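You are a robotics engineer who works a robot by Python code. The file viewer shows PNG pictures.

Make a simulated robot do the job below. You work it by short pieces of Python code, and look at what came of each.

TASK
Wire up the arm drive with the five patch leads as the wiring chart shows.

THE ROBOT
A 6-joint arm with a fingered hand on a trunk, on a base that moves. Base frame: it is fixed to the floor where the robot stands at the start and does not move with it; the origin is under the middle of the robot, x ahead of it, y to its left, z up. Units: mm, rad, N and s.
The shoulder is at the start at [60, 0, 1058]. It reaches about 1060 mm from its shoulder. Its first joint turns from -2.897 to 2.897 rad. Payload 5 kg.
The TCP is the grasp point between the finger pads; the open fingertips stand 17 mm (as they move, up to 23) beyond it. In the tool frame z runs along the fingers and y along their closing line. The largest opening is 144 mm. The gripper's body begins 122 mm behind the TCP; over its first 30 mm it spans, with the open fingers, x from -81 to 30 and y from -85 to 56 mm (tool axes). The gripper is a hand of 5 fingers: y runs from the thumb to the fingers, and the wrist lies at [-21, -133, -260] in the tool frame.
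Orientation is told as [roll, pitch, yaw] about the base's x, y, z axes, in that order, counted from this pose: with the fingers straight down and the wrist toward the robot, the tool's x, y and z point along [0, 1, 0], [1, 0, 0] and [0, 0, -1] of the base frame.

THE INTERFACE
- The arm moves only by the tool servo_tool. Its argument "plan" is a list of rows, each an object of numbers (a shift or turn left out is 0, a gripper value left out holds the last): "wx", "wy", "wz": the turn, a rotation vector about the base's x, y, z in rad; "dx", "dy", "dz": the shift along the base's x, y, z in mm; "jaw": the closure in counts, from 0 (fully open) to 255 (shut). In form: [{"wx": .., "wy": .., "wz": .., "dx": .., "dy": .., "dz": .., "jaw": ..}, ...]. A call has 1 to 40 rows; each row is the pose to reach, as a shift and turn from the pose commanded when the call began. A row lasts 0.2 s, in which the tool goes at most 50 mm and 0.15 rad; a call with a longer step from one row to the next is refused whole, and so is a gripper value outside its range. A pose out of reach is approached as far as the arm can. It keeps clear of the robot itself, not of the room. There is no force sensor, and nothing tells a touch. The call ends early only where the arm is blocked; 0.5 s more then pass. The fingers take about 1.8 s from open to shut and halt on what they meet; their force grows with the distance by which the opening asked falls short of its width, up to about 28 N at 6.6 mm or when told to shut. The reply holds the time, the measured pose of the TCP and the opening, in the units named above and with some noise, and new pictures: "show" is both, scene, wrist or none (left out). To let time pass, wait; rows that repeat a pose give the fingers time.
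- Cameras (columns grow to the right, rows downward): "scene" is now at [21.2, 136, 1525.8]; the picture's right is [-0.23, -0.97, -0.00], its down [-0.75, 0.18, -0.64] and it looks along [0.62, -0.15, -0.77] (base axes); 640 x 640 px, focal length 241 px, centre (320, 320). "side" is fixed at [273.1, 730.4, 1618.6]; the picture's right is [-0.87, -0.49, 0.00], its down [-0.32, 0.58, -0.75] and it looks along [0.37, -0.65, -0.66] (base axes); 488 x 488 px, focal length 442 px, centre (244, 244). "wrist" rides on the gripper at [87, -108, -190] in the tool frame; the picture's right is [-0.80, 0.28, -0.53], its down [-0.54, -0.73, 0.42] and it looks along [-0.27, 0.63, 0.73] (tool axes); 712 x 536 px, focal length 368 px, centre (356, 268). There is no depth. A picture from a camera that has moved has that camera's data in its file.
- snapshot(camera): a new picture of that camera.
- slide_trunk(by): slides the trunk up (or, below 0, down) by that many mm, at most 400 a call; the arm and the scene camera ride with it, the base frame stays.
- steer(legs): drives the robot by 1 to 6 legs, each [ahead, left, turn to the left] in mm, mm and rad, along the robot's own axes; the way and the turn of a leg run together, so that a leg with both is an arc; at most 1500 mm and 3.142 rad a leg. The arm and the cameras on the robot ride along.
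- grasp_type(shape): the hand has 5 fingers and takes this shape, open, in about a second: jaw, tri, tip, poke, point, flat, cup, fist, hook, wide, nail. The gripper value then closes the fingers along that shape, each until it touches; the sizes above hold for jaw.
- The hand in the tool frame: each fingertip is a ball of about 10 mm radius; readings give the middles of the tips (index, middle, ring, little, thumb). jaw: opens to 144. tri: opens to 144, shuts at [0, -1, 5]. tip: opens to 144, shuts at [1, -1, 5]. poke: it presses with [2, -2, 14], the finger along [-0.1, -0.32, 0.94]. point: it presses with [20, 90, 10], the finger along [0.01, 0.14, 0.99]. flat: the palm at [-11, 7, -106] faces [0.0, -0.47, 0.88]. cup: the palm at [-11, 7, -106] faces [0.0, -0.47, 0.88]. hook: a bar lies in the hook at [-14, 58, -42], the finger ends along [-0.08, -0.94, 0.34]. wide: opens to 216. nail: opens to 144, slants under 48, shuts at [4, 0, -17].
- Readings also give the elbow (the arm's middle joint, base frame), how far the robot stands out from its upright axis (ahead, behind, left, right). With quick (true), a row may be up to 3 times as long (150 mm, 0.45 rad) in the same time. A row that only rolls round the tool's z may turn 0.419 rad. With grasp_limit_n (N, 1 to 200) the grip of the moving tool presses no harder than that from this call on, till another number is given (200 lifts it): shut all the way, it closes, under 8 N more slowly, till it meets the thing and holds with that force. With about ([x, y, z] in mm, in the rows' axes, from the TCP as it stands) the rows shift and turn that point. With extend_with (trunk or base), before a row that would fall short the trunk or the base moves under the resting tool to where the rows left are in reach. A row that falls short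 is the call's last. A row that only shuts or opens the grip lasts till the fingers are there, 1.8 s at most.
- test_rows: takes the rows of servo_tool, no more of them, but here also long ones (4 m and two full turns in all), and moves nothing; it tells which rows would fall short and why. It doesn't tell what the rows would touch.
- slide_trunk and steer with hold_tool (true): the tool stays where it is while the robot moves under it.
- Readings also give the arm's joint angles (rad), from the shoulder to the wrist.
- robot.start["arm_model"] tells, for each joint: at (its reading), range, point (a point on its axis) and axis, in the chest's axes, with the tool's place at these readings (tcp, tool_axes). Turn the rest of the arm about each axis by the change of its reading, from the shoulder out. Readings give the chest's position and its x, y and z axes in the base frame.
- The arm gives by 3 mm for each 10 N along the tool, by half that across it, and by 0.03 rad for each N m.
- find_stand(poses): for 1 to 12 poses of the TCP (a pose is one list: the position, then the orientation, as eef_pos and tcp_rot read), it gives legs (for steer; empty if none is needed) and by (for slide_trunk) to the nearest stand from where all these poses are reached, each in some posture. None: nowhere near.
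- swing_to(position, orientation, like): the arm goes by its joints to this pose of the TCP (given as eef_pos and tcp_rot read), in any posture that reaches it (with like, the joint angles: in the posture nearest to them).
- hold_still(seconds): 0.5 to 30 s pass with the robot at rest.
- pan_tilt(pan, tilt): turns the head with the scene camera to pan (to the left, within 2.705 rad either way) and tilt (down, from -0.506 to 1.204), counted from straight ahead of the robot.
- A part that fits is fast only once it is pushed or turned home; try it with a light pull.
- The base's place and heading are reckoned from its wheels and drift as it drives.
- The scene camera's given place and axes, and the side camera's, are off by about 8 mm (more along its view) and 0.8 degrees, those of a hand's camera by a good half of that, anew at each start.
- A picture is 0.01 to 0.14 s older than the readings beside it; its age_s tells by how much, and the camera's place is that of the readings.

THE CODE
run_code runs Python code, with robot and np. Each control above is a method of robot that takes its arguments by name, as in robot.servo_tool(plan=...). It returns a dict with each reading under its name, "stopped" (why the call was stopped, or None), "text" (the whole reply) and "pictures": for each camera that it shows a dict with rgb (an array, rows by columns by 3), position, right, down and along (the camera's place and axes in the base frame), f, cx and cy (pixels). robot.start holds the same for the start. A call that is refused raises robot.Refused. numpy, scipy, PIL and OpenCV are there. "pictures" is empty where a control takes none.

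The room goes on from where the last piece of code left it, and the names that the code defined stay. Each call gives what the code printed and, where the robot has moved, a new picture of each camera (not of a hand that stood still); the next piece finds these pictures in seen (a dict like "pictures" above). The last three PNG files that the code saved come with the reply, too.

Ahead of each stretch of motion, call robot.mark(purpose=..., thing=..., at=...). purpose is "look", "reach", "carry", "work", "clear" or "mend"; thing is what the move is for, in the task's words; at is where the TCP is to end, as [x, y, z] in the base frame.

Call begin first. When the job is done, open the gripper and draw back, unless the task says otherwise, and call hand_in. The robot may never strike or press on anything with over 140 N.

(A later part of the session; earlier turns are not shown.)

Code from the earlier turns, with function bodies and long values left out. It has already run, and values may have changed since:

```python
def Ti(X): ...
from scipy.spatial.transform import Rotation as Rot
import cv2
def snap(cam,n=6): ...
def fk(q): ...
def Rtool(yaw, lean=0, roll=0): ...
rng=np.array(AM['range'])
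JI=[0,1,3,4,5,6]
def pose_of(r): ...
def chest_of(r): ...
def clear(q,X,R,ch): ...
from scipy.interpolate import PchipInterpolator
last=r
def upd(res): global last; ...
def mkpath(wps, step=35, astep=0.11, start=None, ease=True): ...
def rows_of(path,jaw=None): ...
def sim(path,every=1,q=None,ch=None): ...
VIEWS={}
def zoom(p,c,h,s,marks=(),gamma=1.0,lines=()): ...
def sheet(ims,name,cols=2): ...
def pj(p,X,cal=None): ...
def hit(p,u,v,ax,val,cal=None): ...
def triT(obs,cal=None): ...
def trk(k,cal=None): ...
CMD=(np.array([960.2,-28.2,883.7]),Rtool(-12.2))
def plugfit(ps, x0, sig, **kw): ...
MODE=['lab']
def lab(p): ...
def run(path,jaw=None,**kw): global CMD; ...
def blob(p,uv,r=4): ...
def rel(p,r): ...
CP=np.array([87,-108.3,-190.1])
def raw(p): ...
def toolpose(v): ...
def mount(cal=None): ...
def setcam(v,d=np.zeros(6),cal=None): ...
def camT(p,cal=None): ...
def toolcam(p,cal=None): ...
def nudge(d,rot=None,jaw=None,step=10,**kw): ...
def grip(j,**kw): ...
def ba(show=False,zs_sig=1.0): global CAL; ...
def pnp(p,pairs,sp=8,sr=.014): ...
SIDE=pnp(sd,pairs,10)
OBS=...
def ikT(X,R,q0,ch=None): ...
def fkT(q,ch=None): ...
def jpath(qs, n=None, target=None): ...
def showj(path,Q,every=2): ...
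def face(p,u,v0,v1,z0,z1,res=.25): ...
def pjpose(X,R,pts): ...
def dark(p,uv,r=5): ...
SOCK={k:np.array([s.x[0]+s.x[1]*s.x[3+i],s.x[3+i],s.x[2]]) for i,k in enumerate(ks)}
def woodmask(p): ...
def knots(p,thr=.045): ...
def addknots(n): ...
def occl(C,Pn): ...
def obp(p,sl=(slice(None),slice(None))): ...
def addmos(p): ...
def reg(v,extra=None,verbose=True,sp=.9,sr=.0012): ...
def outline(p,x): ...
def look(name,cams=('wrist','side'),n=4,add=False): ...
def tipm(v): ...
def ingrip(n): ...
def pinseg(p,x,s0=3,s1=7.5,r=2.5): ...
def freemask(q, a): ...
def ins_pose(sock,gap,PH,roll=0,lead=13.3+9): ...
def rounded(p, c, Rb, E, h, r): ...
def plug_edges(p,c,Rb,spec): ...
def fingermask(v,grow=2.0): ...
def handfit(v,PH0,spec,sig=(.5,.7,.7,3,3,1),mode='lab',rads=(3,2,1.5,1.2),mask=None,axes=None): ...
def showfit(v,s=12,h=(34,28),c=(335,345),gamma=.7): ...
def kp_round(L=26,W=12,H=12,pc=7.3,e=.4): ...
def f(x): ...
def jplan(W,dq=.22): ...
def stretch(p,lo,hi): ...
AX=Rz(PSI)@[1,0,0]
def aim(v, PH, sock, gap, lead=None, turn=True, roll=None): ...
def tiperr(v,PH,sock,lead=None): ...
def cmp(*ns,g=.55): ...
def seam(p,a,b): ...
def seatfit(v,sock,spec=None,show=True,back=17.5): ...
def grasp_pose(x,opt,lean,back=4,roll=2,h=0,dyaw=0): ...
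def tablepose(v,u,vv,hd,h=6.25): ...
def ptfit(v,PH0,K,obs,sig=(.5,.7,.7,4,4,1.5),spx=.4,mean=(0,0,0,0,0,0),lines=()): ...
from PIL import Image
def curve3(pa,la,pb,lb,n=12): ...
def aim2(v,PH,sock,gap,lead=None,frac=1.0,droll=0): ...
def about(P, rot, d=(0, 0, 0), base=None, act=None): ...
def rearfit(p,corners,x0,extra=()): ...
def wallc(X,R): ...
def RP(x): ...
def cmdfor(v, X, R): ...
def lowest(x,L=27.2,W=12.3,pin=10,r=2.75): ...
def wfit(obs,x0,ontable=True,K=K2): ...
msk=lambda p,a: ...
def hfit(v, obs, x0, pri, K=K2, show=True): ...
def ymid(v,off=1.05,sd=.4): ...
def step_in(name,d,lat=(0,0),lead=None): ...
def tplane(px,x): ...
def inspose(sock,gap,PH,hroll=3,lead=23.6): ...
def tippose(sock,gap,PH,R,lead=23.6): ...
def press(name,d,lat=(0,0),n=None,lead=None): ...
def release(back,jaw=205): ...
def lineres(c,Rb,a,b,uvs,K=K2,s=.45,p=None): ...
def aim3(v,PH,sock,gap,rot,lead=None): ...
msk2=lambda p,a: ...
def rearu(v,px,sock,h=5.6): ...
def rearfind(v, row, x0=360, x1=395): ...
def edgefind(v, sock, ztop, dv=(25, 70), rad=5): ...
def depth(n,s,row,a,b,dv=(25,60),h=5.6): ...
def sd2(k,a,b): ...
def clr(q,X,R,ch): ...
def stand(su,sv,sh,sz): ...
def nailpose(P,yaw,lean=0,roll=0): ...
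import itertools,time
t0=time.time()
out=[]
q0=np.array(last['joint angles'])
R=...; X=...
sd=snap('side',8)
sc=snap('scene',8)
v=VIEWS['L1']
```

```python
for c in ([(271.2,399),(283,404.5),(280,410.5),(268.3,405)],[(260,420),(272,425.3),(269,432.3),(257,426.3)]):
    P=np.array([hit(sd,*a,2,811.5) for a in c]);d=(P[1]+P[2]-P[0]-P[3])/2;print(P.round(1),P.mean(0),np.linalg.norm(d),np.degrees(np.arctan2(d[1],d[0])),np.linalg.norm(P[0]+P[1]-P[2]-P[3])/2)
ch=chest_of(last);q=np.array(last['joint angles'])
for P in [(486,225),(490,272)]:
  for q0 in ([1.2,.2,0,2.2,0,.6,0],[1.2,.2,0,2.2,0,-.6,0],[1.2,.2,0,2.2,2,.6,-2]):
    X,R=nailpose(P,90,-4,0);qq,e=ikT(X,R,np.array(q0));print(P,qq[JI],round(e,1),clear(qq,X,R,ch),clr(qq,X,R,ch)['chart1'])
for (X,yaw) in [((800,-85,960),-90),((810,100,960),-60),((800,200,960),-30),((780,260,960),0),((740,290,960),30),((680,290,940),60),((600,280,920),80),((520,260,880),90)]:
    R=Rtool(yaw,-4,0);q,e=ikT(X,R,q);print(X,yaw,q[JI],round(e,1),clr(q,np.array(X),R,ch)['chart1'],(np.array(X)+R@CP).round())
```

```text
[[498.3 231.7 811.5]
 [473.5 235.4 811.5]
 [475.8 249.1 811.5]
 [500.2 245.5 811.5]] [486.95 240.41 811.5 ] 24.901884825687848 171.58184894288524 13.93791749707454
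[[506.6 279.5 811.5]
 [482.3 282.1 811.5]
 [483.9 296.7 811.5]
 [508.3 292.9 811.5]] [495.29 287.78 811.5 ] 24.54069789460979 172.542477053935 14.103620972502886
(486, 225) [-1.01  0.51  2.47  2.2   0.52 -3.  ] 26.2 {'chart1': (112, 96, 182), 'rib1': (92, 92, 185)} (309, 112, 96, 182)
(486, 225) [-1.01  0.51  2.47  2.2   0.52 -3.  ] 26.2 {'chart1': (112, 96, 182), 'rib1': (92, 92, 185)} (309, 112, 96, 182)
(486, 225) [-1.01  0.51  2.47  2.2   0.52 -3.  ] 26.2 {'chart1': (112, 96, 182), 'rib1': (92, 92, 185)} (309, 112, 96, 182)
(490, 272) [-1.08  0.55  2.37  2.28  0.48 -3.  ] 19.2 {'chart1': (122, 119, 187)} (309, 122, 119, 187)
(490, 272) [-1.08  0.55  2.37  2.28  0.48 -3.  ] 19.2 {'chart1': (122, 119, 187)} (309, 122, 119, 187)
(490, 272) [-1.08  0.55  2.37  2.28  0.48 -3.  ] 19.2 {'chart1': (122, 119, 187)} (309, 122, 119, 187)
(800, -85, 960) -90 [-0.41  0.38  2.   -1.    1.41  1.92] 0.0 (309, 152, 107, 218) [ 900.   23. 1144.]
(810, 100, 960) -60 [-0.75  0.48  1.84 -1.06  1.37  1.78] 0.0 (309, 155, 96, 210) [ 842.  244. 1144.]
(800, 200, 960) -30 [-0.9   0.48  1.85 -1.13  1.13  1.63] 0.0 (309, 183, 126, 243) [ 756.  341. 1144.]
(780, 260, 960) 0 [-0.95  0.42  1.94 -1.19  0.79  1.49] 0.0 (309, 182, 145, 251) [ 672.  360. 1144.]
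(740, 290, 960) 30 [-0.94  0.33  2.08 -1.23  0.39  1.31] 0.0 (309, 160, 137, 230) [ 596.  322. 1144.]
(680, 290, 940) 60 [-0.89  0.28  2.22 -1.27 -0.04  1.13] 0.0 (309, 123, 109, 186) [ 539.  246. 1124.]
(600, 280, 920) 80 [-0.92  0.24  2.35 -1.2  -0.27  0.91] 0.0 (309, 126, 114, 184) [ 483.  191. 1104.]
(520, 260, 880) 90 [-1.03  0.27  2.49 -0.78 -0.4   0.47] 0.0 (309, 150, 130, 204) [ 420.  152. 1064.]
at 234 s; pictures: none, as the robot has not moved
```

```python
def vcam(X,R):
    cp,cr=mount();return dict(CM=(np.array(X,float)+R@cp,R@cr),f=VIEWS['e0']['wrist']['f'],cx=356,cy=268)
q=np.array([-.95,.42,0,1.94,-1.19,.79,1.49])
for X,yaw,lean in [((780,260,930),0,0),((760,200,930),10,0),((735,200,905),25,-10),((735,250,905),35,-10),((700,230,880),35,-15),((660,260,880),50,-10),((600,260,880),60,-5),((520,245,860),80,-4)]:
    R=Rtool(yaw,lean,0);q,e=ikT(X,R,q);p=vcam(X,R)
    print(X,yaw,q[JI],round(e,1),clr(q,np.array(X),R,ch)['chart1'],p['CM'][0].round(),[(k,pj(p,SOCK[k]).round()) for k in('inA','elbow','shoulder','psu')],pj(p,[487,240,806]).round())
print('ccw')
X,R=nailpose((487,240),82,-4,0);q,e=ikT(X,R,np.array([-1.03,.5,0,2.47,-.9,-.5,.2]));print(q[JI],e,clr(q,X,R,ch)['chart1'])
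for X,yaw in [((500,235,860),90),((560,230,900),120),((640,220,920),150),((720,190,930),180),((770,140,930),210),((785,80,920),240),((780,20,900),265),((775,-4,850),270)]:
    R=Rtool(yaw,-4,0);q,e=ikT(X,R,q);print(X,yaw,q[JI],round(e,1),clr(q,np.array(X),R,ch)['chart1'],clear(q,np.array(X),R,ch))
```

```text
(780, 260, 930) 0 [-0.92  0.45  2.   -1.28  0.66  1.7 ] 0.0 (309, 151, 130, 237) [ 667.  351. 1128.] [('inA', array([519., 462.])), ('elbow', array([441., 419.])), ('shoulder', array([398., 395.])), ('psu', array([326., 355.]))] [  42. 1058.]
(760, 200, 930) 10 [-0.83  0.3   2.23 -1.5   0.45  1.82] 0.0 (309, 98, 55, 162) [ 633.  270. 1128.] [('inA', array([481., 458.])), ('elbow', array([400., 392.])), ('shoulder', array([357., 357.])), ('psu', array([288., 301.]))] [-175.  904.]
(735, 200, 905) 25 [-0.9   0.34  2.27 -1.71  0.47  1.77] 0.0 (309, 107, 68, 164) [ 580.  264. 1084.] [('inA', array([465., 491.])), ('elbow', array([405., 396.])), ('shoulder', array([375., 348.])), ('psu', array([328., 272.]))] [-312.  722.]
(735, 250, 905) 35 [-0.93  0.39  2.18 -1.74  0.38  1.71] 0.0 (309, 118, 102, 188) [ 572.  286. 1084.] [('inA', array([480., 587.])), ('elbow', array([427., 471.])), ('shoulder', array([401., 415.])), ('psu', array([362., 331.]))] [-287.  729.]
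(700, 230, 880) 35 [-1.02  0.41  2.26 -1.87  0.53  1.82] 0.0 (309, 138, 102, 189) [ 528.  279. 1048.] [('inA', array([486., 534.])), ('elbow', array([442., 426.])), ('shoulder', array([421., 372.])), ('psu', array([389., 291.]))] [-190.  604.]
(660, 260, 880) 50 [-1.02  0.37  2.33 -2.33  0.34  2.19] 0.0 (309, 136, 108, 190) [ 493.  253. 1059.] [('inA', array([528., 638.])), ('elbow', array([485., 494.])), ('shoulder', array([466., 432.])), ('psu', array([440., 345.]))] [-20. 483.]
(600, 260, 880) 60 [-1.04  0.3   2.43 -2.86  0.29  2.68] 2.9 (309, 150, 111, 199) [ 450.  216. 1070.] [('inA', array([582., 688.])), ('elbow', array([536., 523.])), ('shoulder', array([518., 456.])), ('psu', array([493., 369.]))] [134. 409.]
(520, 245, 860) 80 [-1.22  0.28  2.51 -2.86  0.29  2.54] 30.4 (309, 200, 124, 210) [ 398.  152. 1051.] [('inA', array([649., 871.])), ('elbow', array([606., 631.])), ('shoulder', array([591., 547.])), ('psu', array([573., 446.]))] [273. 355.]
ccw
[-1.14  0.54  2.54 -0.04 -0.68  0.08] 6.7549510396777006e-12 (309, 147, 109, 197)
(500, 235, 860) 90 [-1.04  0.29  2.57 -0.58 -0.47  0.31] 2.2 (309, 155, 122, 208) {'chart1': (155, 122, 208), 'rib1': (113, 112, 172)}
(560, 230, 900) 120 [-0.77  0.31  2.33 -1.72 -0.75  0.92] 0.0 (309, 68, 66, 116) {'chart1': (68, 66, 116), 'rib1': (145, 137, 70)}
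(640, 220, 920) 150 [-0.65  0.5   1.93 -2.07 -1.24  1.02] 0.0 (309, 106, 81, 10) {'chart1': (106, 81, 10), 'rib1': (213, 179, 83)}
(720, 190, 930) 180 [-0.6   0.7   1.56 -2.22 -1.7   0.93] 0.0 (282, 176, 129, 145) {}
(770, 140, 930) 210 [-0.59  0.79  1.41 -2.41 -1.93  0.65] 0.0 (266, 190, 136, 231) {}
(785, 80, 920) 240 [-0.61  0.72  1.56 -2.79 -1.79  0.18] 0.0 (280, 169, 128, 244) {}
(780, 20, 900) 265 [-0.55  0.75  1.57 -2.86 -1.84 -0.15] 56.2 (271, 162, 123, 210) {'chart1': (162, 123, 210), 'rib1': (257, 113, 256)}
(775, -4, 850) 270 [-0.51  0.88  1.51 -2.86 -1.83 -0.22] 81.9 (242, 146, 141, 211) {'rib1': (232, 92, 227)}
at 234 s; pictures: none, as the robot has not moved
```

```python
X,R=CMD
W=[(X+[-3,0,50],R),(np.array([790,-50,935.]),Rtool(-85,-3,0)),(np.array([790,60,930.]),Rtool(-62,0,0)),(np.array([755,165,890.]),Rtool(-38,0,0))]
path=mkpath(W,40,.12,start=CMD);q=sim(path,2)
p=vcam(*W[-1]);print(p['CM'][0],[(k,pj(p,SOCK[k]).round()) for k in('inA','power','elbow','shoulder','psu')])
for X,yaw in [((700,240,890),-10),((630,280,890),20),((560,290,885),50),((510,288,880),75),((495,288,850),82),((495,288,795),82)]:
  for q0 in (q,np.array([-1.1,.4,0,2.4,-.3,-.5,.2])):
    R=Rtool(yaw,-4,0);q_,e=ikT(X,R,q0);print(X,yaw,q_[JI],round(e,1),clr(q_,np.array(X),R,ch)['chart1'])
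```

```text
0 [786. -86. 872.] [-0.41  0.54  2.04 -0.96  1.19  2.08] 0 {'chart1': (98, 102, 215)}
2 [788. -67. 927.] [-0.46  0.42  2.04 -0.99  1.3   2.  ] 0 {'chart1': (117, 92, 199)}
4 [790.   0. 934.] [-0.61  0.41  2.04 -1.04  1.27  2.01] 0 {'chart1': (95, 70, 168), 'rib1': (198, 114, 234)}
6 [789.  73. 928.] [-0.75  0.43  2.03 -1.09  1.17  2.  ] 0 {'chart1': (98, 51, 161), 'rib1': (211, 118, 250)}
8 [773. 128. 910.] [-0.86  0.47  2.03 -1.14  1.08  2.01] 0 {'chart1': (113, 67, 177)}
10 [755. 165. 890.] [-0.93  0.51  2.04 -1.18  1.01  2.04] 0 {'chart1': (132, 86, 198)}
[ 721.77  305.98 1088.16] [('inA', array([445., 284.])), ('power', array([419., 287.])), ('elbow', array([362., 292.])), ('shoulder', array([308., 297.])), ('psu', array([199., 308.]))]
(700, 240, 890) -10 [-1.09  0.49  2.07 -1.28  0.87  1.88] 0.0 (309, 189, 128, 250)
(700, 240, 890) -10 [-1.09  0.49  2.07  2.31 -0.87 -0.8 ] 0.0 (309, 189, 128, 250)
(630, 280, 890) 20 [-1.2   0.39  2.24 -1.56  0.6   1.95] 0.0 (309, 208, 149, 267)
(630, 280, 890) 20 [-1.2   0.39  2.24  1.89 -0.6  -0.89] 0.0 (309, 208, 149, 267)
(560, 290, 885) 50 [-1.23  0.31  2.4  -2.21  0.36  2.3 ] 0.0 (309, 206, 160, 263)
(560, 290, 885) 50 [-1.23  0.31  2.4   1.12 -0.36 -0.66] 0.0 (309, 206, 160, 263)
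(510, 288, 880) 75 [-1.25  0.28  2.45 -2.86  0.26  2.65] 12.1 (309, 212, 170, 250)
(510, 288, 880) 75 [-1.19  0.29  2.47  0.04 -0.3  -0.02] 0.0 (309, 194, 167, 250)
(495, 288, 850) 82 [-1.19  0.38  2.46 -0.15 -0.41  0.11] 0.0 (309, 178, 160, 234)
(495, 288, 850) 82 [-1.19  0.38  2.46 -0.15 -0.41  0.11] 0.0 (309, 178, 160, 234)
(495, 288, 795) 82 [-1.33  0.54  2.37 -2.86  0.42  2.55] 32.7 (309, 201, 156, 209)
(495, 288, 795) 82 [-1.19  0.57  2.42 -0.04 -0.57  0.08] 0.0 (309, 151, 139, 209)
at 234 s; pictures: none, as the robot has not moved
```

```python
X,R=CMD
W=[(X+[-3,0,50],R),(np.array([810,-60,935.]),Rtool(-88,-4,0)),(np.array([825,50,940.]),Rtool(-78,-4,0)),(np.array([800,135,925.]),Rtool(-56,-2,0)),(np.array([755,160,895.]),Rtool(-38,0,0))]
path=mkpath(W,40,.12,start=CMD);q=sim(path,1)
```

```text
0 [785. -86. 870.] [-0.41  0.54  2.04 -0.96  1.19  2.09] 0 {'chart1': (97, 102, 216)}
1 [785. -86. 893.] [-0.41  0.49  2.05 -0.96  1.23  2.04] 0 {'chart1': (107, 100, 209)}
2 [794. -79. 918.] [-0.42  0.45  2.02 -0.98  1.3   1.99] 0 {'chart1': (123, 104, 212)}
3 [810. -59. 935.] [-0.46  0.46  1.95 -1.    1.37  1.96] 0 {'chart1': (141, 116, 223)}
4 [818. -26. 938.] [-0.51  0.49  1.9  -1.    1.4   1.93] 0 {'chart1': (142, 120, 224)}
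5 [823.  19. 940.] [-0.59  0.53  1.82 -1.    1.44  1.9 ] 0 {'chart1': (145, 121, 224)}
6 [825.  58. 940.] [-0.65  0.56  1.77 -1.01  1.45  1.88] 0 {'chart1': (149, 117, 226)}
7 [819.  91. 937.] [-0.72  0.56  1.78 -1.03  1.4   1.87] 0 {'chart1': (148, 110, 222)}
8 [810. 118. 931.] [-0.78  0.56  1.81 -1.05  1.34  1.88] 0 {'chart1': (147, 105, 219)}
9 [800. 135. 925.] [-0.82  0.55  1.85 -1.07  1.27  1.9 ] 0 {'chart1': (145, 101, 214)}
10 [789. 146. 918.] [-0.85  0.53  1.9  -1.09  1.19  1.92] 0 {'chart1': (140, 96, 208)}
11 [778. 153. 910.] [-0.88  0.51  1.95 -1.12  1.13  1.95] 0 {'chart1': (136, 92, 203)}
12 [766. 158. 903.] [-0.9   0.5   2.   -1.15  1.06  1.99] 0 {'chart1': (132, 87, 198)}
13 [755. 160. 895.] [-0.92  0.49  2.05 -1.18  1.01  2.03] 0 {'chart1': (129, 81, 192)}
at 234 s; pictures: none, as the robot has not moved
```

```python
robot.mark(purpose='reach',thing='yellow lead',at=list(Ti(np.array([495,288,795.]))))
run(path,212)
v=look('f1',('wrist','side'),n=8);v['cmd']=CMD
Image.fromarray(v['wrist']['rgb']).resize((1424,1072),Image.BICUBIC).save('a.png')
face(v['wrist'],808.5,70,300,800,880,.22).save('b.png')
```

```text
t 236.9 stop None X [758.8 160.2 894.6] rpy [  0.2  -0.2 -37.8] w 24.7 tips [-0.2, 21.8, 5.7] [0.0, -23.3, 4.1] q [-0.92, 0.489, 0.0, 2.053, -1.192, 1.002, 2.042] chestz 1177.2
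   err [ 3.8  0.2 -0.4] [ 0.04 -0.32  0.19]
reg d [-0.33  0.24  0.44] [ 0.06 -0.03  0.12] sd [0.06 0.14 0.22] ncc 0.92 n 21840 TCP [757.85 160.75 894.86]
at 237 s; pictures: scene, wrist, side, a.png, b.png
```

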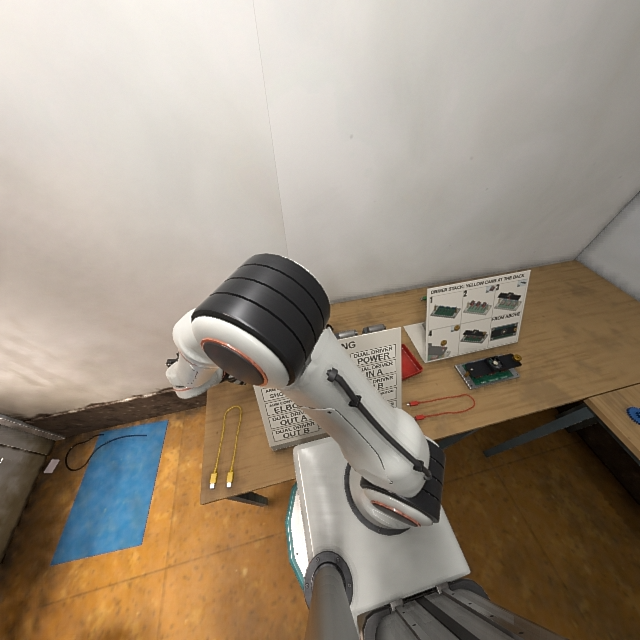

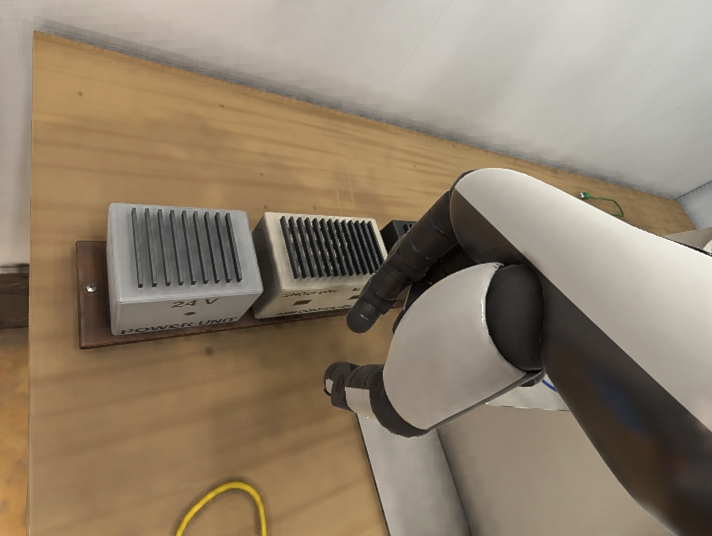

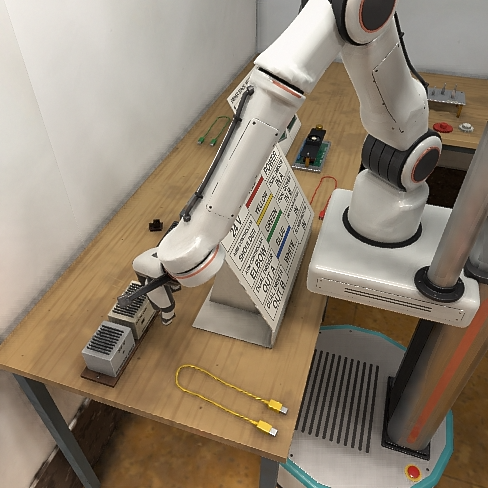

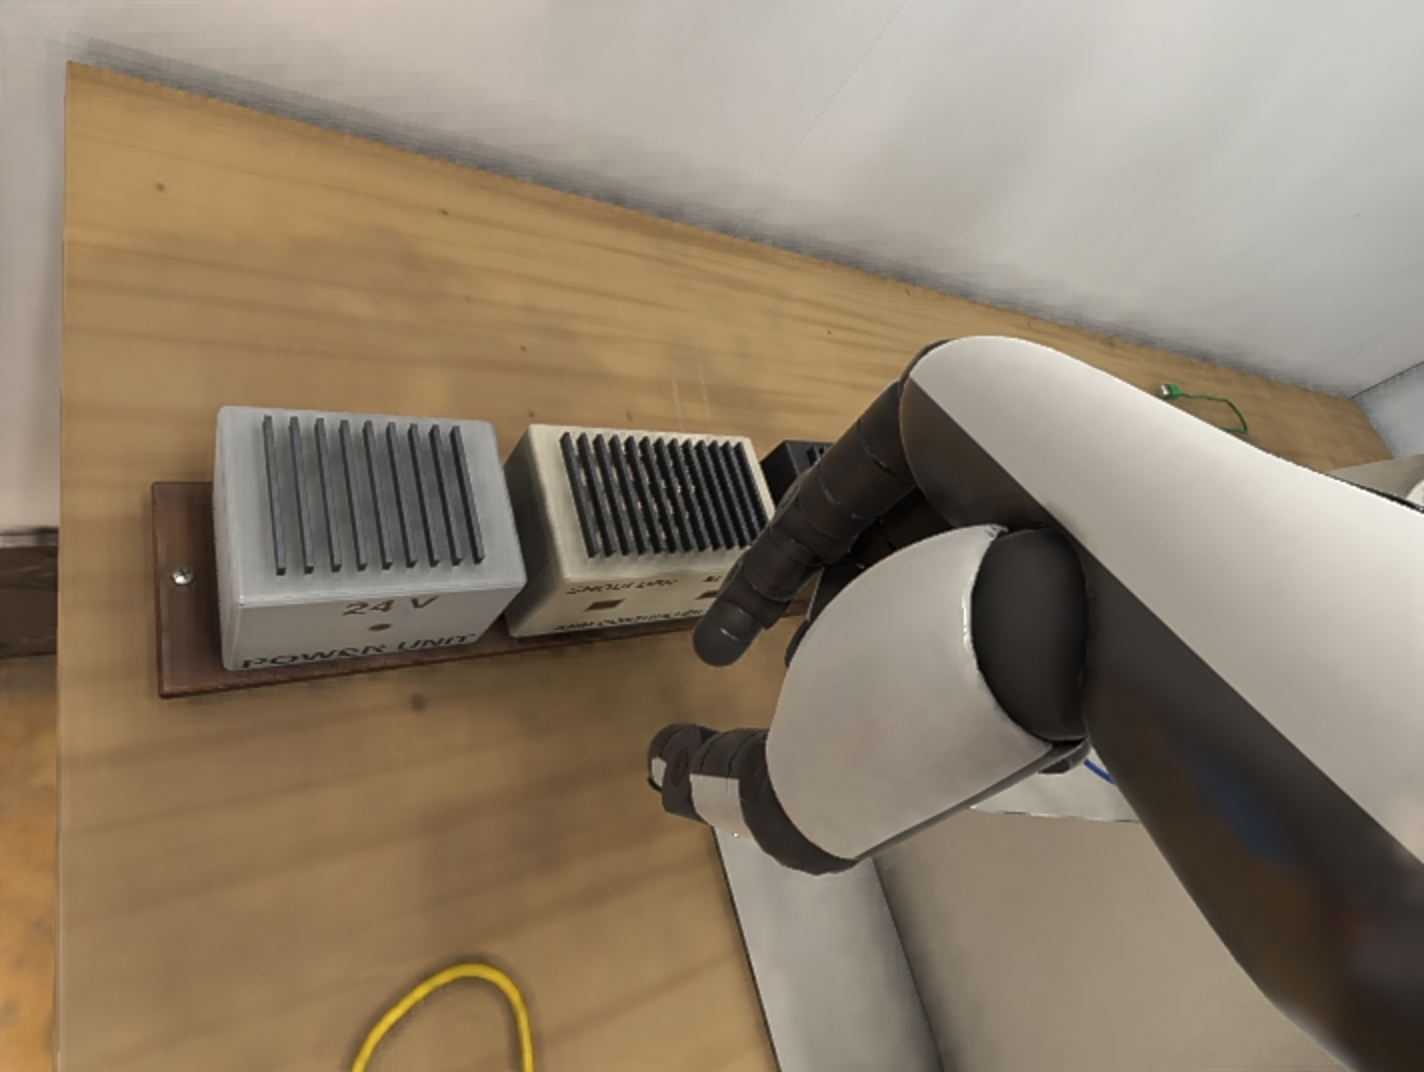

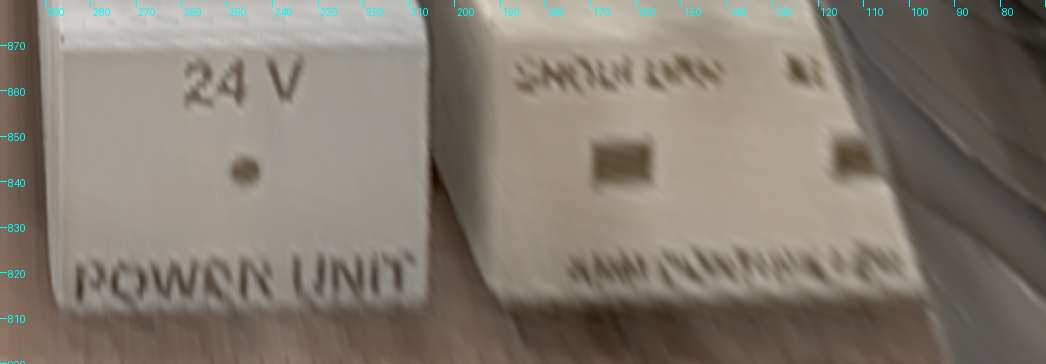

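```python
addmos(v['wrist'])
def darkc(p,sock,hw=11,hh=9,res=.1):
    # centroid of the dark socket opening on the face plane
    Z,V=np.meshgrid(np.arange(sock[2]+hh,sock[2]-hh,-res),np.arange(sock[1]+hw,sock[1]-hw,-res),indexing='ij')
    q=pj(p,np.stack([np.full_like(Z,sock[0]),V,Z],-1)).astype(np.float32)-.5
    a=cv2.remap(p['rgb'].astype(np.float32).mean(2),q[...,0],q[...,1],cv2.INTER_CUBIC);bg=np.median(np.r_[a[0],a[-1],a[:,0],a[:,-1]]);lo=np.percentile(a,3)
    m=a<(bg+lo)/2;P=np.array([sock[0],V[m].mean(),Z[m].mean()]);return P,pj(p,P),(np.sqrt(12*V[m].var()),np.sqrt(12*Z[m].var()))
for k,g in (('shoulder',[809,162.3,842.2]),('psu',[808.5,246.1,842.2])):
    o=[]
    for n in ('L1','f1'):
        P,px,sz=darkc(VIEWS[n]['wrist'],np.array(g));print(k,n,P,np.round(sz,1));o.append((VIEWS[n]['wrist'],*px))
    print('  ->',triT(o))
print(darkc(VIEWS['L1']['wrist'],np.array([809.4,108.2,842.2])))
Rh=Rtool(82,-4,0)
W=[(np.array([720,240,905.]),Rtool(-10,-2,0)),(np.array([660,295,925.]),Rtool(35,-4,0),np.array([-1.05,.33,0,2.2,-1.3,.35,1.4])),(np.array([560,290,915.]),Rtool(75,-4,0),np.array([-1.05,.3,0,2.3,-.9,-.2,.8])),(np.array([497,288,872.]),Rh,np.array([-1.19,.33,0,2.46,-.2,-.36,.1]))]
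path,Q=jplan(W);showj(path,Q,1)
```

```text
shoulder L1 [809.   162.18 841.69] [12.7  8.9]
shoulder f1 [809.   162.69 842.67] [13.   9.1]
  -> [809.16 162.21 841.73]
psu L1 [808.5  246.52 841.88] [7.2 6.1]
psu f1 [808.5  246.05 842.32] [5.7 5.3]
  -> [808.46 246.03 842.17]
(array([809.4 , 108.41, 841.67]), array([265.77, 131.42]), (np.float64(13.21370747399599), np.float64(9.164952769749743)))
0 [750. 169. 895.] [ -0.   0. -35.] [-0.94  0.49  2.05 -1.2   0.99  2.02] {'chart1': (135, 86, 198)}
1 [744. 178. 896.] [ -1.   0. -32.] [-0.96  0.49  2.05 -1.2   0.98  2.  ] {'chart1': (142, 90, 205)}
2 [739. 188. 897.] [ -1.   0. -29.] [-0.97  0.48  2.06 -1.21  0.96  1.98] {'chart1': (149, 95, 211)}
3 [734. 198. 898.] [ -1.   0. -26.] [-0.99  0.48  2.06 -1.22  0.95  1.96] {'chart1': (156, 100, 218)}
4 [730. 207. 899.] [ -2.   0. -23.] [-1.01  0.47  2.06 -1.23  0.93  1.94] {'chart1': (162, 106, 224)}
5 [725. 217. 901.] [ -2.   0. -19.] [-1.02  0.47  2.07 -1.25  0.9   1.92] {'chart1': (168, 111, 230)}
6 [721. 227. 903.] [ -2.   0. -15.] [-1.03  0.46  2.07 -1.26  0.87  1.9 ] {'chart1': (172, 117, 236)}
7 [718. 236. 905.] [ -2.   0. -11.] [-1.04  0.45  2.08 -1.28  0.84  1.88] {'chart1': (176, 122, 241)}
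8 [716. 245. 908.] [-2.  0. -7.] [-1.05  0.44  2.09 -1.3   0.81  1.86] {}
9 [712. 255. 912.] [-2. -0. -2.] [-1.05  0.42  2.1  -1.34  0.76  1.84] {}
10 [707. 266. 916.] [-2. -1.  5.] [-1.06  0.4   2.12 -1.39  0.69  1.83] {}
11 [699. 276. 921.] [-2. -1. 12.] [-1.06  0.38  2.15 -1.44  0.62  1.81] {}
12 [689. 285. 924.] [-3. -1. 20.] [-1.07  0.35  2.17 -1.5   0.54  1.79] {}
13 [676. 291. 927.] [-3. -1. 27.] [-1.07  0.33  2.2  -1.54  0.47  1.77] {}
14 [663. 294. 926.] [-4. -0. 33.] [-1.07  0.31  2.22 -1.57  0.4   1.74] {}
15 [652. 294. 924.] [-4.  1. 37.] [-1.07  0.3   2.24 -1.57  0.36  1.71] {}
16 [642. 292. 922.] [-4.  2. 41.] [-1.07  0.29  2.25 -1.56  0.31  1.67] {}
17 [632. 290. 920.] [-4.  3. 44.] [-1.07  0.28  2.27 -1.54  0.27  1.61] {}
18 [622. 288. 918.] [-4.  4. 48.] [-1.07  0.28  2.28 -1.5   0.23  1.55] {}
19 [613. 286. 917.] [-4.  4. 51.] [-1.07  0.27  2.29 -1.46  0.19  1.47] {}
20 [605. 284. 916.] [-4.  5. 54.] [-1.07  0.26  2.3  -1.4   0.16  1.39] {}
21 [598. 283. 915.] [-4.  5. 57.] [-1.07  0.25  2.31 -1.34  0.12  1.31] {}
22 [591. 282. 915.] [-4.  6. 60.] [-1.07  0.25  2.32 -1.27  0.09  1.22] {}
23 [585. 281. 915.] [-4.  6. 62.] [-1.07  0.24  2.33 -1.2   0.06  1.12] {}
24 [580. 281. 915.] [-4.  6. 64.] [-1.07  0.23  2.34 -1.13  0.04  1.03] {}
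25 [576. 282. 915.] [-3.  5. 66.] [-1.07  0.23  2.35 -1.05  0.01  0.94] {}
26 [572. 283. 915.] [-3.  5. 68.] [-1.06  0.23  2.36 -0.98 -0.02  0.85] {}
27 [569. 284. 915.] [-3.  4. 69.] [-1.06  0.22  2.36 -0.9  -0.04  0.77] {}
28 [567. 285. 916.] [-3.  4. 71.] [-1.06  0.22  2.37 -0.83 -0.07  0.69] {}
29 [565. 286. 916.] [-3.  3. 72.] [-1.06  0.22  2.38 -0.77 -0.09  0.62] {}
30 [563. 287. 916.] [-4.  2. 73.] [-1.06  0.22  2.39 -0.71 -0.12  0.56] {}
31 [562. 288. 916.] [-4.  1. 74.] [-1.06  0.21  2.4  -0.65 -0.14  0.5 ] {}
32 [560. 289. 915.] [-4.  1. 74.] [-1.06  0.21  2.41 -0.6  -0.16  0.45] {}
33 [559. 290. 915.] [-4. -0. 75.] [-1.06  0.21  2.41 -0.55 -0.19  0.4 ] {}
34 [556. 291. 913.] [-4. -1. 76.] [-1.07  0.22  2.42 -0.51 -0.21  0.36] {}
35 [550. 291. 909.] [-4. -1. 77.] [-1.08  0.22  2.43 -0.46 -0.23  0.33] {}
36 [541. 292. 904.] [-4. -1. 78.] [-1.09  0.24  2.44 -0.42 -0.25  0.29] {}
37 [532. 292. 897.] [-4. -1. 79.] [-1.11  0.25  2.45 -0.38 -0.27  0.26] {}
38 [523. 292. 891.] [-4. -1. 80.] [-1.13  0.26  2.45 -0.34 -0.29  0.23] {}
39 [514. 291. 884.] [-4. -0. 80.] [-1.15  0.28  2.46 -0.3  -0.31  0.21] {}
40 [505. 290. 878.] [-4. -0. 81.] [-1.16  0.29  2.47 -0.27 -0.33  0.18] {}
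41 [497. 288. 872.] [-4. -0. 82.] [-1.18  0.3   2.48 -0.23 -0.34  0.15] {}
at 237 s; pictures: none, as the robot has not moved
```

```python
SOCK['shoulder']=np.array([809.15,162.3,841.9]);SOCK['elbow']=np.array([809.5,108.4,841.9]);SOCK['psu']=np.array([808.45,246.05,842.1])
def jpath(qs,n=None,target=None,dx=42,dr=.135,dq=.17):
    # rows along a joint-space spline, evenly paced, corrected to start at CMD
    qs=np.array(qs);s=np.r_[0,np.cumsum(np.abs(np.diff(qs,axis=0)*[3,3,0,2,1,1,1]).max(1))];f=PchipInterpolator(s,qs) if len(s)>2 else (lambda t:qs[0]+np.outer(t/s[-1],qs[1]-qs[0]))
    def ev(ss):
        Q=f(ss);ps=[fkT(q) for q in Q];Xs=np.array([p[0] for p in ps]);Rs=Rot.from_matrix(np.array([p[1] for p in ps]))
        return Q,ps,Xs,np.max([np.linalg.norm(np.diff(Xs,axis=0),axis=1)/dx,(Rs[1:]*Rs[:-1].inv()).magnitude()/dr,np.abs(np.diff(Q,axis=0)).max(1)/dq],0)
    sd_=np.linspace(0,s[-1],300);c=np.r_[0,np.cumsum(ndi.gaussian_filter1d(ev(sd_)[3],6,mode='nearest'))];n=max(3,int(c[-1]))
    while True:
        t=np.linspace(0,1,n+1);w=np.minimum(1,np.minimum(np.arange(n)+.8,n-np.arange(n)-.3)/2.2);t=np.r_[0,np.cumsum(w)]/w.sum()
        Q,ps,Xs,e=ev(np.interp(t*c[-1],c,sd_))
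        if e.max()<1.06: break
        n+=1
    d0=CMD[0]-Xs[0];r0=Rot.from_matrix(CMD[1]@ps[0][1].T).as_rotvec()
    ps=[(X+d0*(1-a),Rot.from_rotvec(r0*(1-a)).as_matrix()@R) for (X,R),a in zip(ps,t)]
    return (CMD,ps[1:]),Q[1:]
import scipy.ndimage as ndi
path,Q=jplan(W);showj(path,Q,2)
run(path,list(np.linspace(212,60,len(path[1]))))
upd(robot.grasp_type(shape='nail'))
v=look('f2',('wrist','side'),n=6);v['cmd']=CMD
Image.fromarray(v['wrist']['rgb']).resize((1424,1072),Image.BICUBIC).save('a.png')
```

```text
0 [750. 169. 895.] [ -0.   0. -35.] [-0.94  0.49  2.05 -1.2   0.99  2.02] {'chart1': (136, 86, 199)}
2 [728. 211. 900.] [ -2.   0. -21.] [-1.01  0.47  2.06 -1.24  0.92  1.93] {'chart1': (164, 108, 226)}
4 [715. 246. 908.] [-2.  0. -7.] [-1.05  0.44  2.09 -1.31  0.8   1.86] {}
6 [703. 272. 919.] [-2. -1.  9.] [-1.06  0.39  2.13 -1.42  0.65  1.82] {}
8 [681. 290. 926.] [-3. -1. 25.] [-1.07  0.34  2.19 -1.53  0.49  1.78] {}
10 [646. 293. 923.] [-4.  1. 39.] [-1.07  0.3   2.25 -1.57  0.33  1.69] {}
12 [607. 285. 916.] [-4.  5. 53.] [-1.07  0.26  2.3  -1.41  0.16  1.41] {}
14 [583. 281. 914.] [-4.  6. 63.] [-1.07  0.24  2.34 -1.16  0.05  1.07] {}
16 [568. 284. 915.] [-3.  4. 70.] [-1.06  0.22  2.37 -0.87 -0.05  0.74] {}
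18 [560. 290. 915.] [-4. -0. 75.] [-1.06  0.21  2.41 -0.55 -0.19  0.4 ] {}
20 [507. 290. 880.] [-4. -0. 81.] [-1.16  0.29  2.47 -0.28 -0.32  0.19] {}
21 [497. 288. 872.] [-4. -0. 82.] [-1.18  0.3   2.48 -0.23 -0.34  0.15] {}
t 240.6 stop None X [580.4 282.  915. ] rpy [-3.5  5.3 65. ] w 83.8 tips [-0.3, 53.3, 6.5] [-0.1, -53.9, 3.9] q [-1.061, 0.236, 0.0, 2.34, -1.119, 0.017, 1.019] chestz 1177.2
   err [83.4 -6.  43. ] [ -4.93   1.99 -16.98]
t 241.5 stop None X [580.2 281.9 914.6] rpy [-3.4  5.2 65. ] w 131.9 tips [-0.2, 80.8, 3.7] [0.5, -81.7, 3.1] q [-1.061, 0.236, 0.0, 2.34, -1.117, 0.016, 1.019] chestz 1177.2
reg d [-0.22 -0.84  0.2 ] [-0.   -0.   -0.03] sd [0.39 0.31 0.54] ncc 0.92 n 3318 TCP [579.96 281.52 914.44]
at 245 s; pictures: scene, wrist, side, a.png
```

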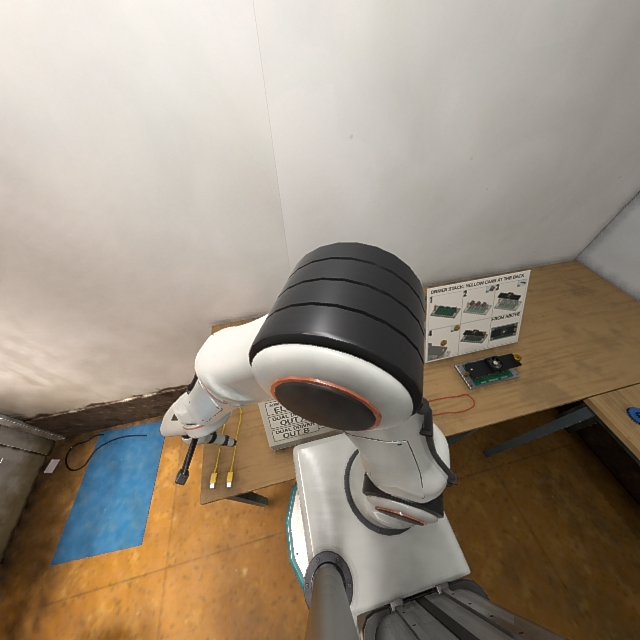

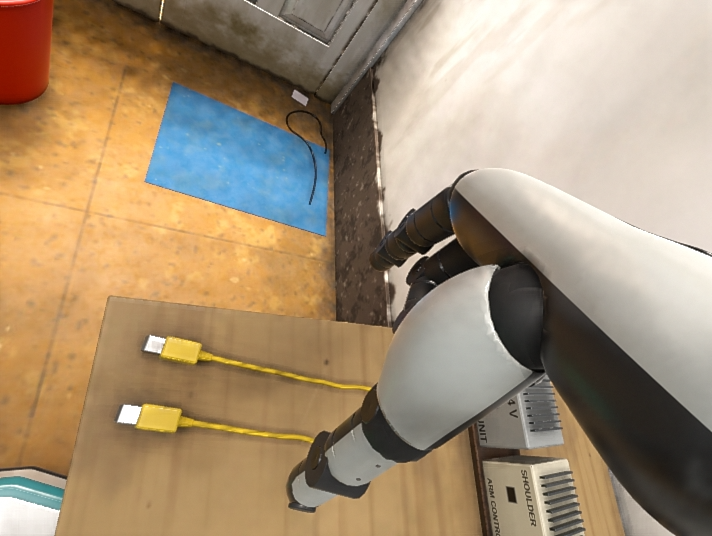

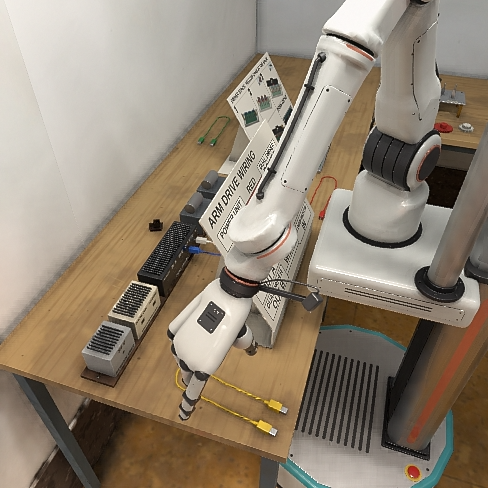

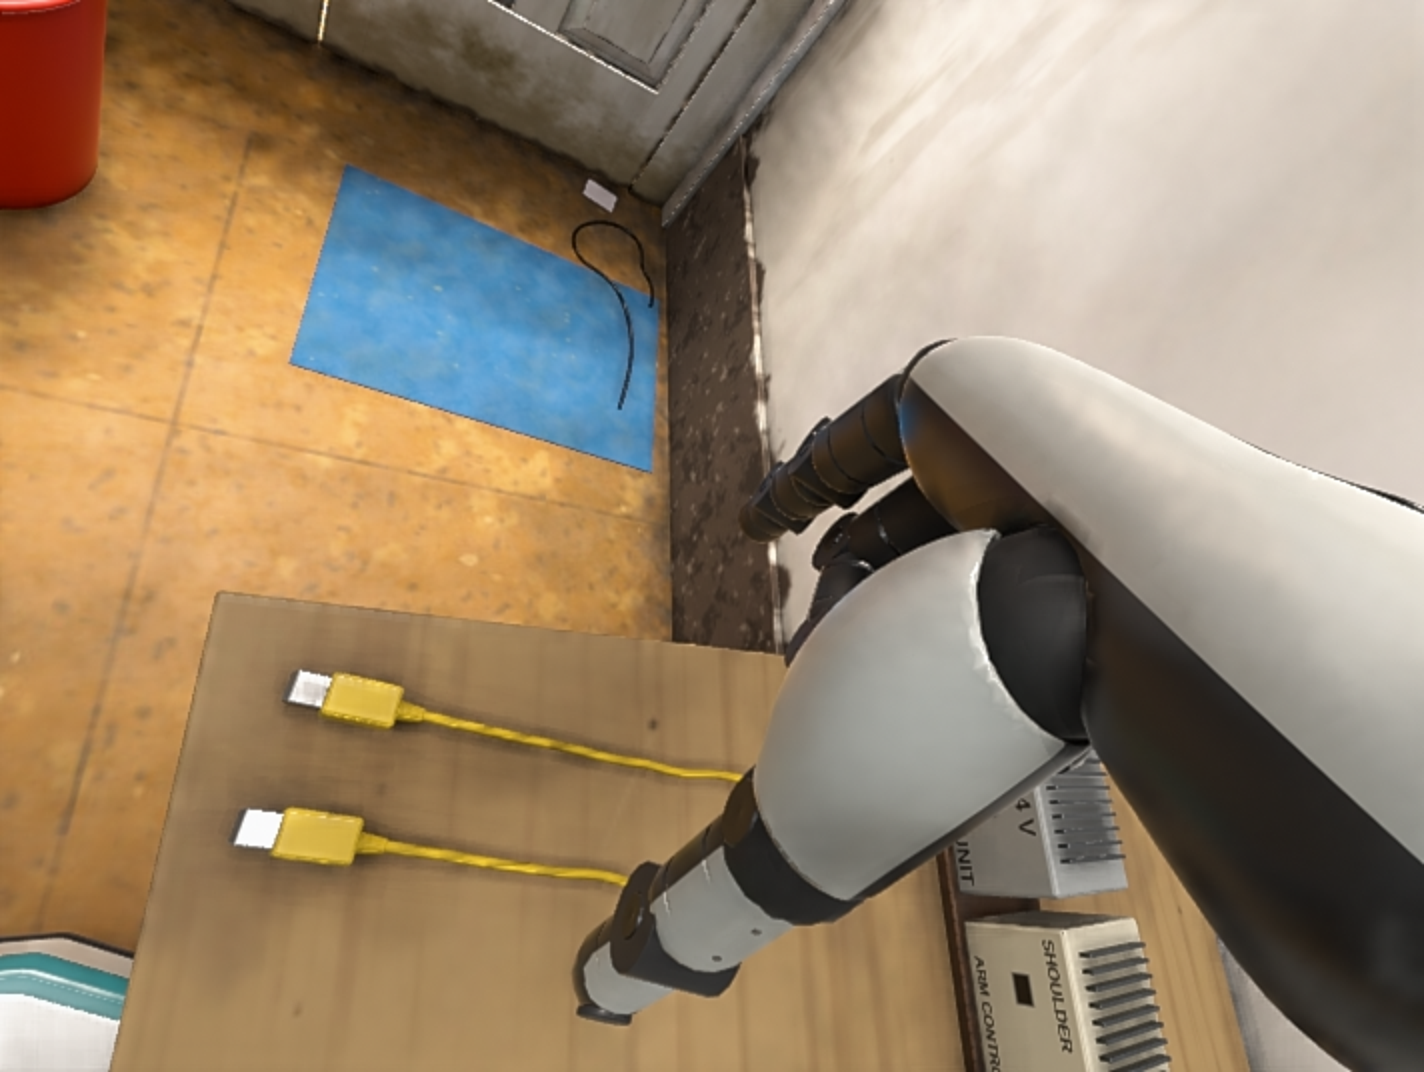

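```python
CMD=pose_of(last);v['cmd']=CMD
p=v['wrist'];MODE[0]='chroma'
for c in ((181.5,350),(158,418)):
    P=hit(p,*c,2,806);x,m=plugfit([p],[P[0],P[1],805.8,172,0,0,24,14,11.4],[3,3,.05,8,.01,.01,2,2,.05]);print(x)
    if c[0]>170: yL=x
    else: yR=x
zoom(p,(165,385),60,8,lines=outline(p,yL)+outline(p,yR)).save('a.png')
print(darkc(p,SOCK['shoulder']))
q=np.array(last['joint angles'])
for W in ([(np.array([560,290,915.]),Rtool(75,-4,0),np.array([-1.05,.3,0,2.3,-.9,-.2,.8])),(np.array([497,288,872.]),Rh,np.array([-1.19,.33,0,2.46,-.2,-.36,.1]))],
          [(np.array([497,288,872.]),Rh,np.array([-1.19,.33,0,2.46,-.2,-.36,.1]))]):
    path,Q=jplan(W);showj(path,Q,1);r=robot.test_rows(plan=rows_of(path,None));print(r['text'])
```

```text
fit [491.6  290.02 805.8  170.4    0.    -0.    24.23  16.56  11.4 ] n 53 med px 0.11
[491.6  290.02 805.8  170.4    0.    -0.    24.23  16.56  11.4 ]
fit [483.81 241.95 805.8  171.04   0.     0.    24.26  17.51  11.4 ] n 61 med px 0.1
[483.81 241.95 805.8  171.04   0.     0.    24.26  17.51  11.4 ]
(array([809.15, 161.97, 842.22]), array([511.38, 494.71]), (np.float64(13.214608801801422), np.float64(9.142602106532546)))
0 [579. 283. 916.] [-4.  5. 66.] [-1.06  0.23  2.34 -1.07  0.    0.96] {}
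1 [574. 284. 917.] [-4.  4. 69.] [-1.06  0.22  2.36 -0.97 -0.03  0.83] {}
2 [568. 286. 917.] [-4.  3. 72.] [-1.06  0.22  2.37 -0.83 -0.08  0.68] {}
3 [563. 288. 916.] [-4.  1. 74.] [-1.06  0.21  2.39 -0.68 -0.14  0.52] {}
4 [558. 290. 914.] [-4. -0. 75.] [-1.06  0.22  2.42 -0.52 -0.2   0.38] {}
5 [531. 292. 896.] [-4. -1. 79.] [-1.11  0.25  2.45 -0.37 -0.27  0.25] {}
6 [507. 290. 879.] [-4. -0. 81.] [-1.16  0.29  2.47 -0.27 -0.32  0.18] {}
7 [497. 288. 872.] [-4. -0. 82.] [-1.18  0.3   2.48 -0.23 -0.34  0.16] {}
every row is in reach
fingertips at the last pose, as now bent (base frame): [[429.0, 458.0, 867.0], [441.0, 373.0, 939.0], [464.0, 369.0, 953.0], [479.0, 368.0, 963.0], [437.0, 295.0, 868.0]]
0 [570. 282. 910.] [-3.  5. 67.] [-1.07  0.24  2.35 -1.06 -0.01  0.96] {}
1 [550. 283. 902.] [-2.  5. 70.] [-1.09  0.25  2.37 -0.92 -0.06  0.83] {}
2 [529. 285. 893.] [-1.  5. 74.] [-1.11  0.26  2.4  -0.75 -0.13  0.66] {}
3 [513. 287. 885.] [-1.  3. 77.] [-1.13  0.28  2.42 -0.58 -0.2   0.5 ] {}
4 [503. 288. 879.] [-2.  2. 80.] [-1.15  0.29  2.45 -0.42 -0.27  0.33] {}
5 [498. 288. 874.] [-3.  0. 81.] [-1.17  0.3   2.47 -0.29 -0.32  0.21] {}
6 [497. 288. 872.] [-4. -0. 82.] [-1.18  0.3   2.48 -0.23 -0.34  0.16] {}
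every row is in reach
fingertips at the last pose, as now bent (base frame): [[429.0, 458.0, 867.0], [441.0, 373.0, 939.0], [464.0, 369.0, 953.0], [479.0, 368.0, 963.0], [437.0, 295.0, 868.0]]
at 248 s; pictures: scene, wrist, side, a.png
```

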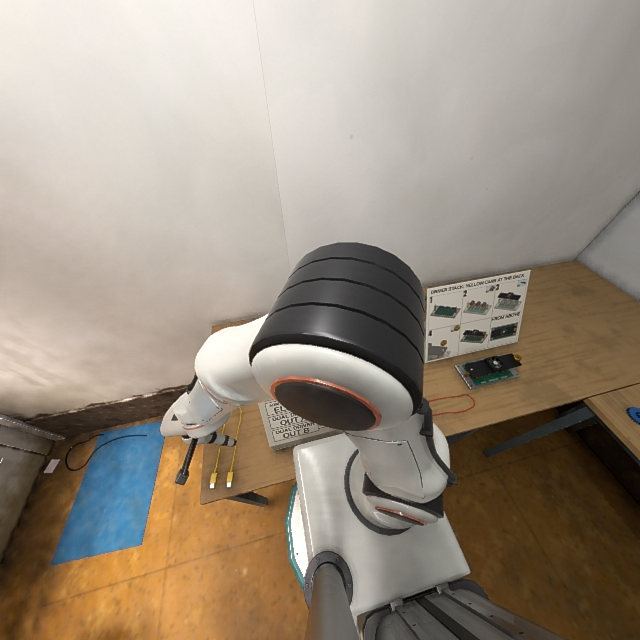

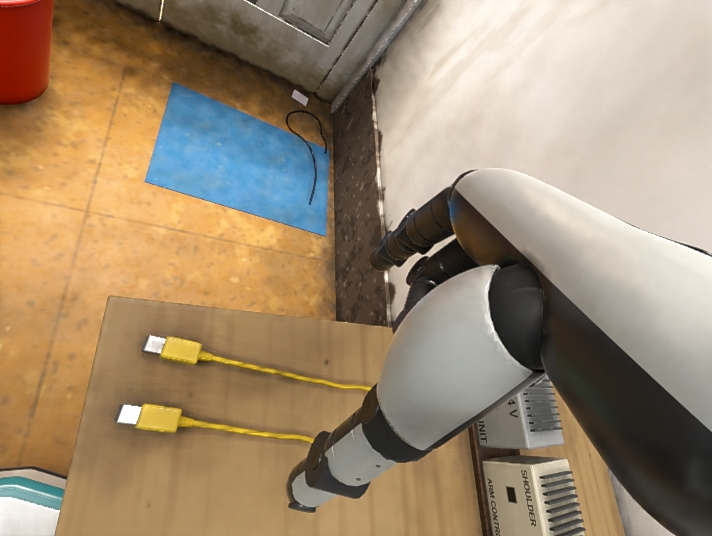

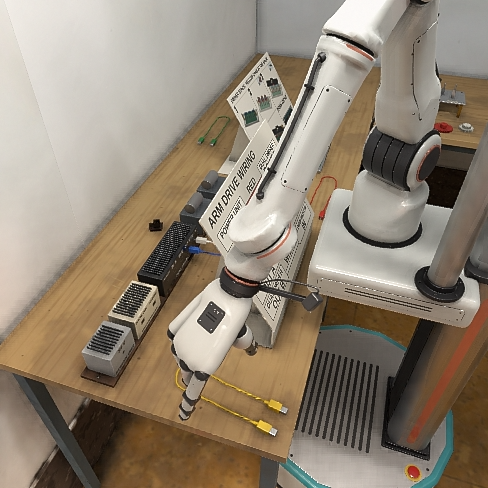

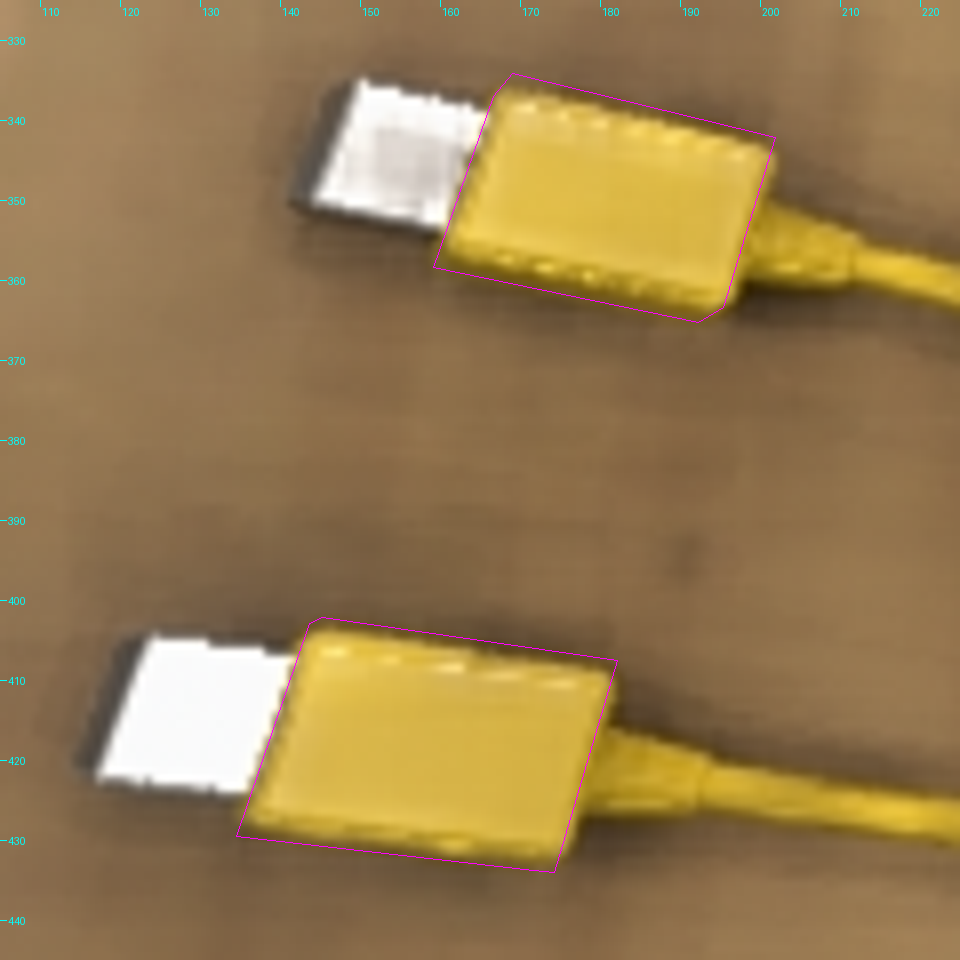

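```python
Xg,Rg=nailpose(yL[:2]-RP(yL)[:2,0]*3,yL[3]-90,-4,0);print(Xg)
path,Q=jplan([(Xg+[0,0,42],Rg,np.array([-1.19,.4,0,2.46,-.15,-.45,.1]))]);showj(path,Q,2)
run(path,list(np.linspace(40,205,len(path[1]))))
print(last['text'][:300])
v=look('f3',('wrist','side','scene'),n=6);v['cmd']=CMD
sheet([zoom(v['wrist'],(340,370),100,4,gamma=.6),zoom(v['side'],(255,400),50,8,gamma=.6)],'a.png')
```

```text
[499.07 289.77 793.95]
0 [570. 283. 908.] [-3.  5. 66.] [-1.07  0.25  2.35 -1.06 -0.01  0.96] {}
2 [529. 287. 882.] [ 0.  5. 73.] [-1.1   0.3   2.38 -0.75 -0.15  0.69] {}
4 [503. 292. 859.] [ 0.  3. 78.] [-1.14  0.36  2.41 -0.42 -0.3   0.39] {}
6 [498. 291. 839.] [-3.  0. 80.] [-1.18  0.42  2.45 -0.13 -0.43  0.13] {}
7 [499. 290. 836.] [-4. -0. 80.] [-1.19  0.43  2.45 -0.07 -0.45  0.08] {}
t 252.2 stop None X [500.  289.1 834.8] rpy [-4.   0.3 80.3] w 41.0 tips [3.0, 27.3, -15.7] [2.0, -29.7, -16.9] q [-1.185, 0.431, 0.0, 2.447, -0.073, -0.447, 0.077] chestz 1176.8
   err [ 0.9 -0.7 -1.1] [-0.28  0.04 -0.07]
time_s: 252.2
eef_pos: [435.6, 379.2, 834.8]
tcp_rot: [-0.07, 0.005, 1.594]
width: 41.0
shape: nail
fingertips: [[3.0, 27.3, -15.7], [-11.8, -4.8, -67.3], [-35.9, -10.4, -79.5], [-51.1, -11.7, -88.7], [2.0, -29.7, -16.9]]
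joint angles: [-1.185, 0.431, 0.0, 2.447, -0.073, -0.447, 0.077]
elbow: [416.1
reg d [0.15 0.21 0.23] [-0.01 -0.    0.01] sd [0.7  0.38 0.51] ncc 0.87 n 2315 TCP [499.15 289.16 835.07]
at 252 s; pictures: scene, wrist, side, a.png
```

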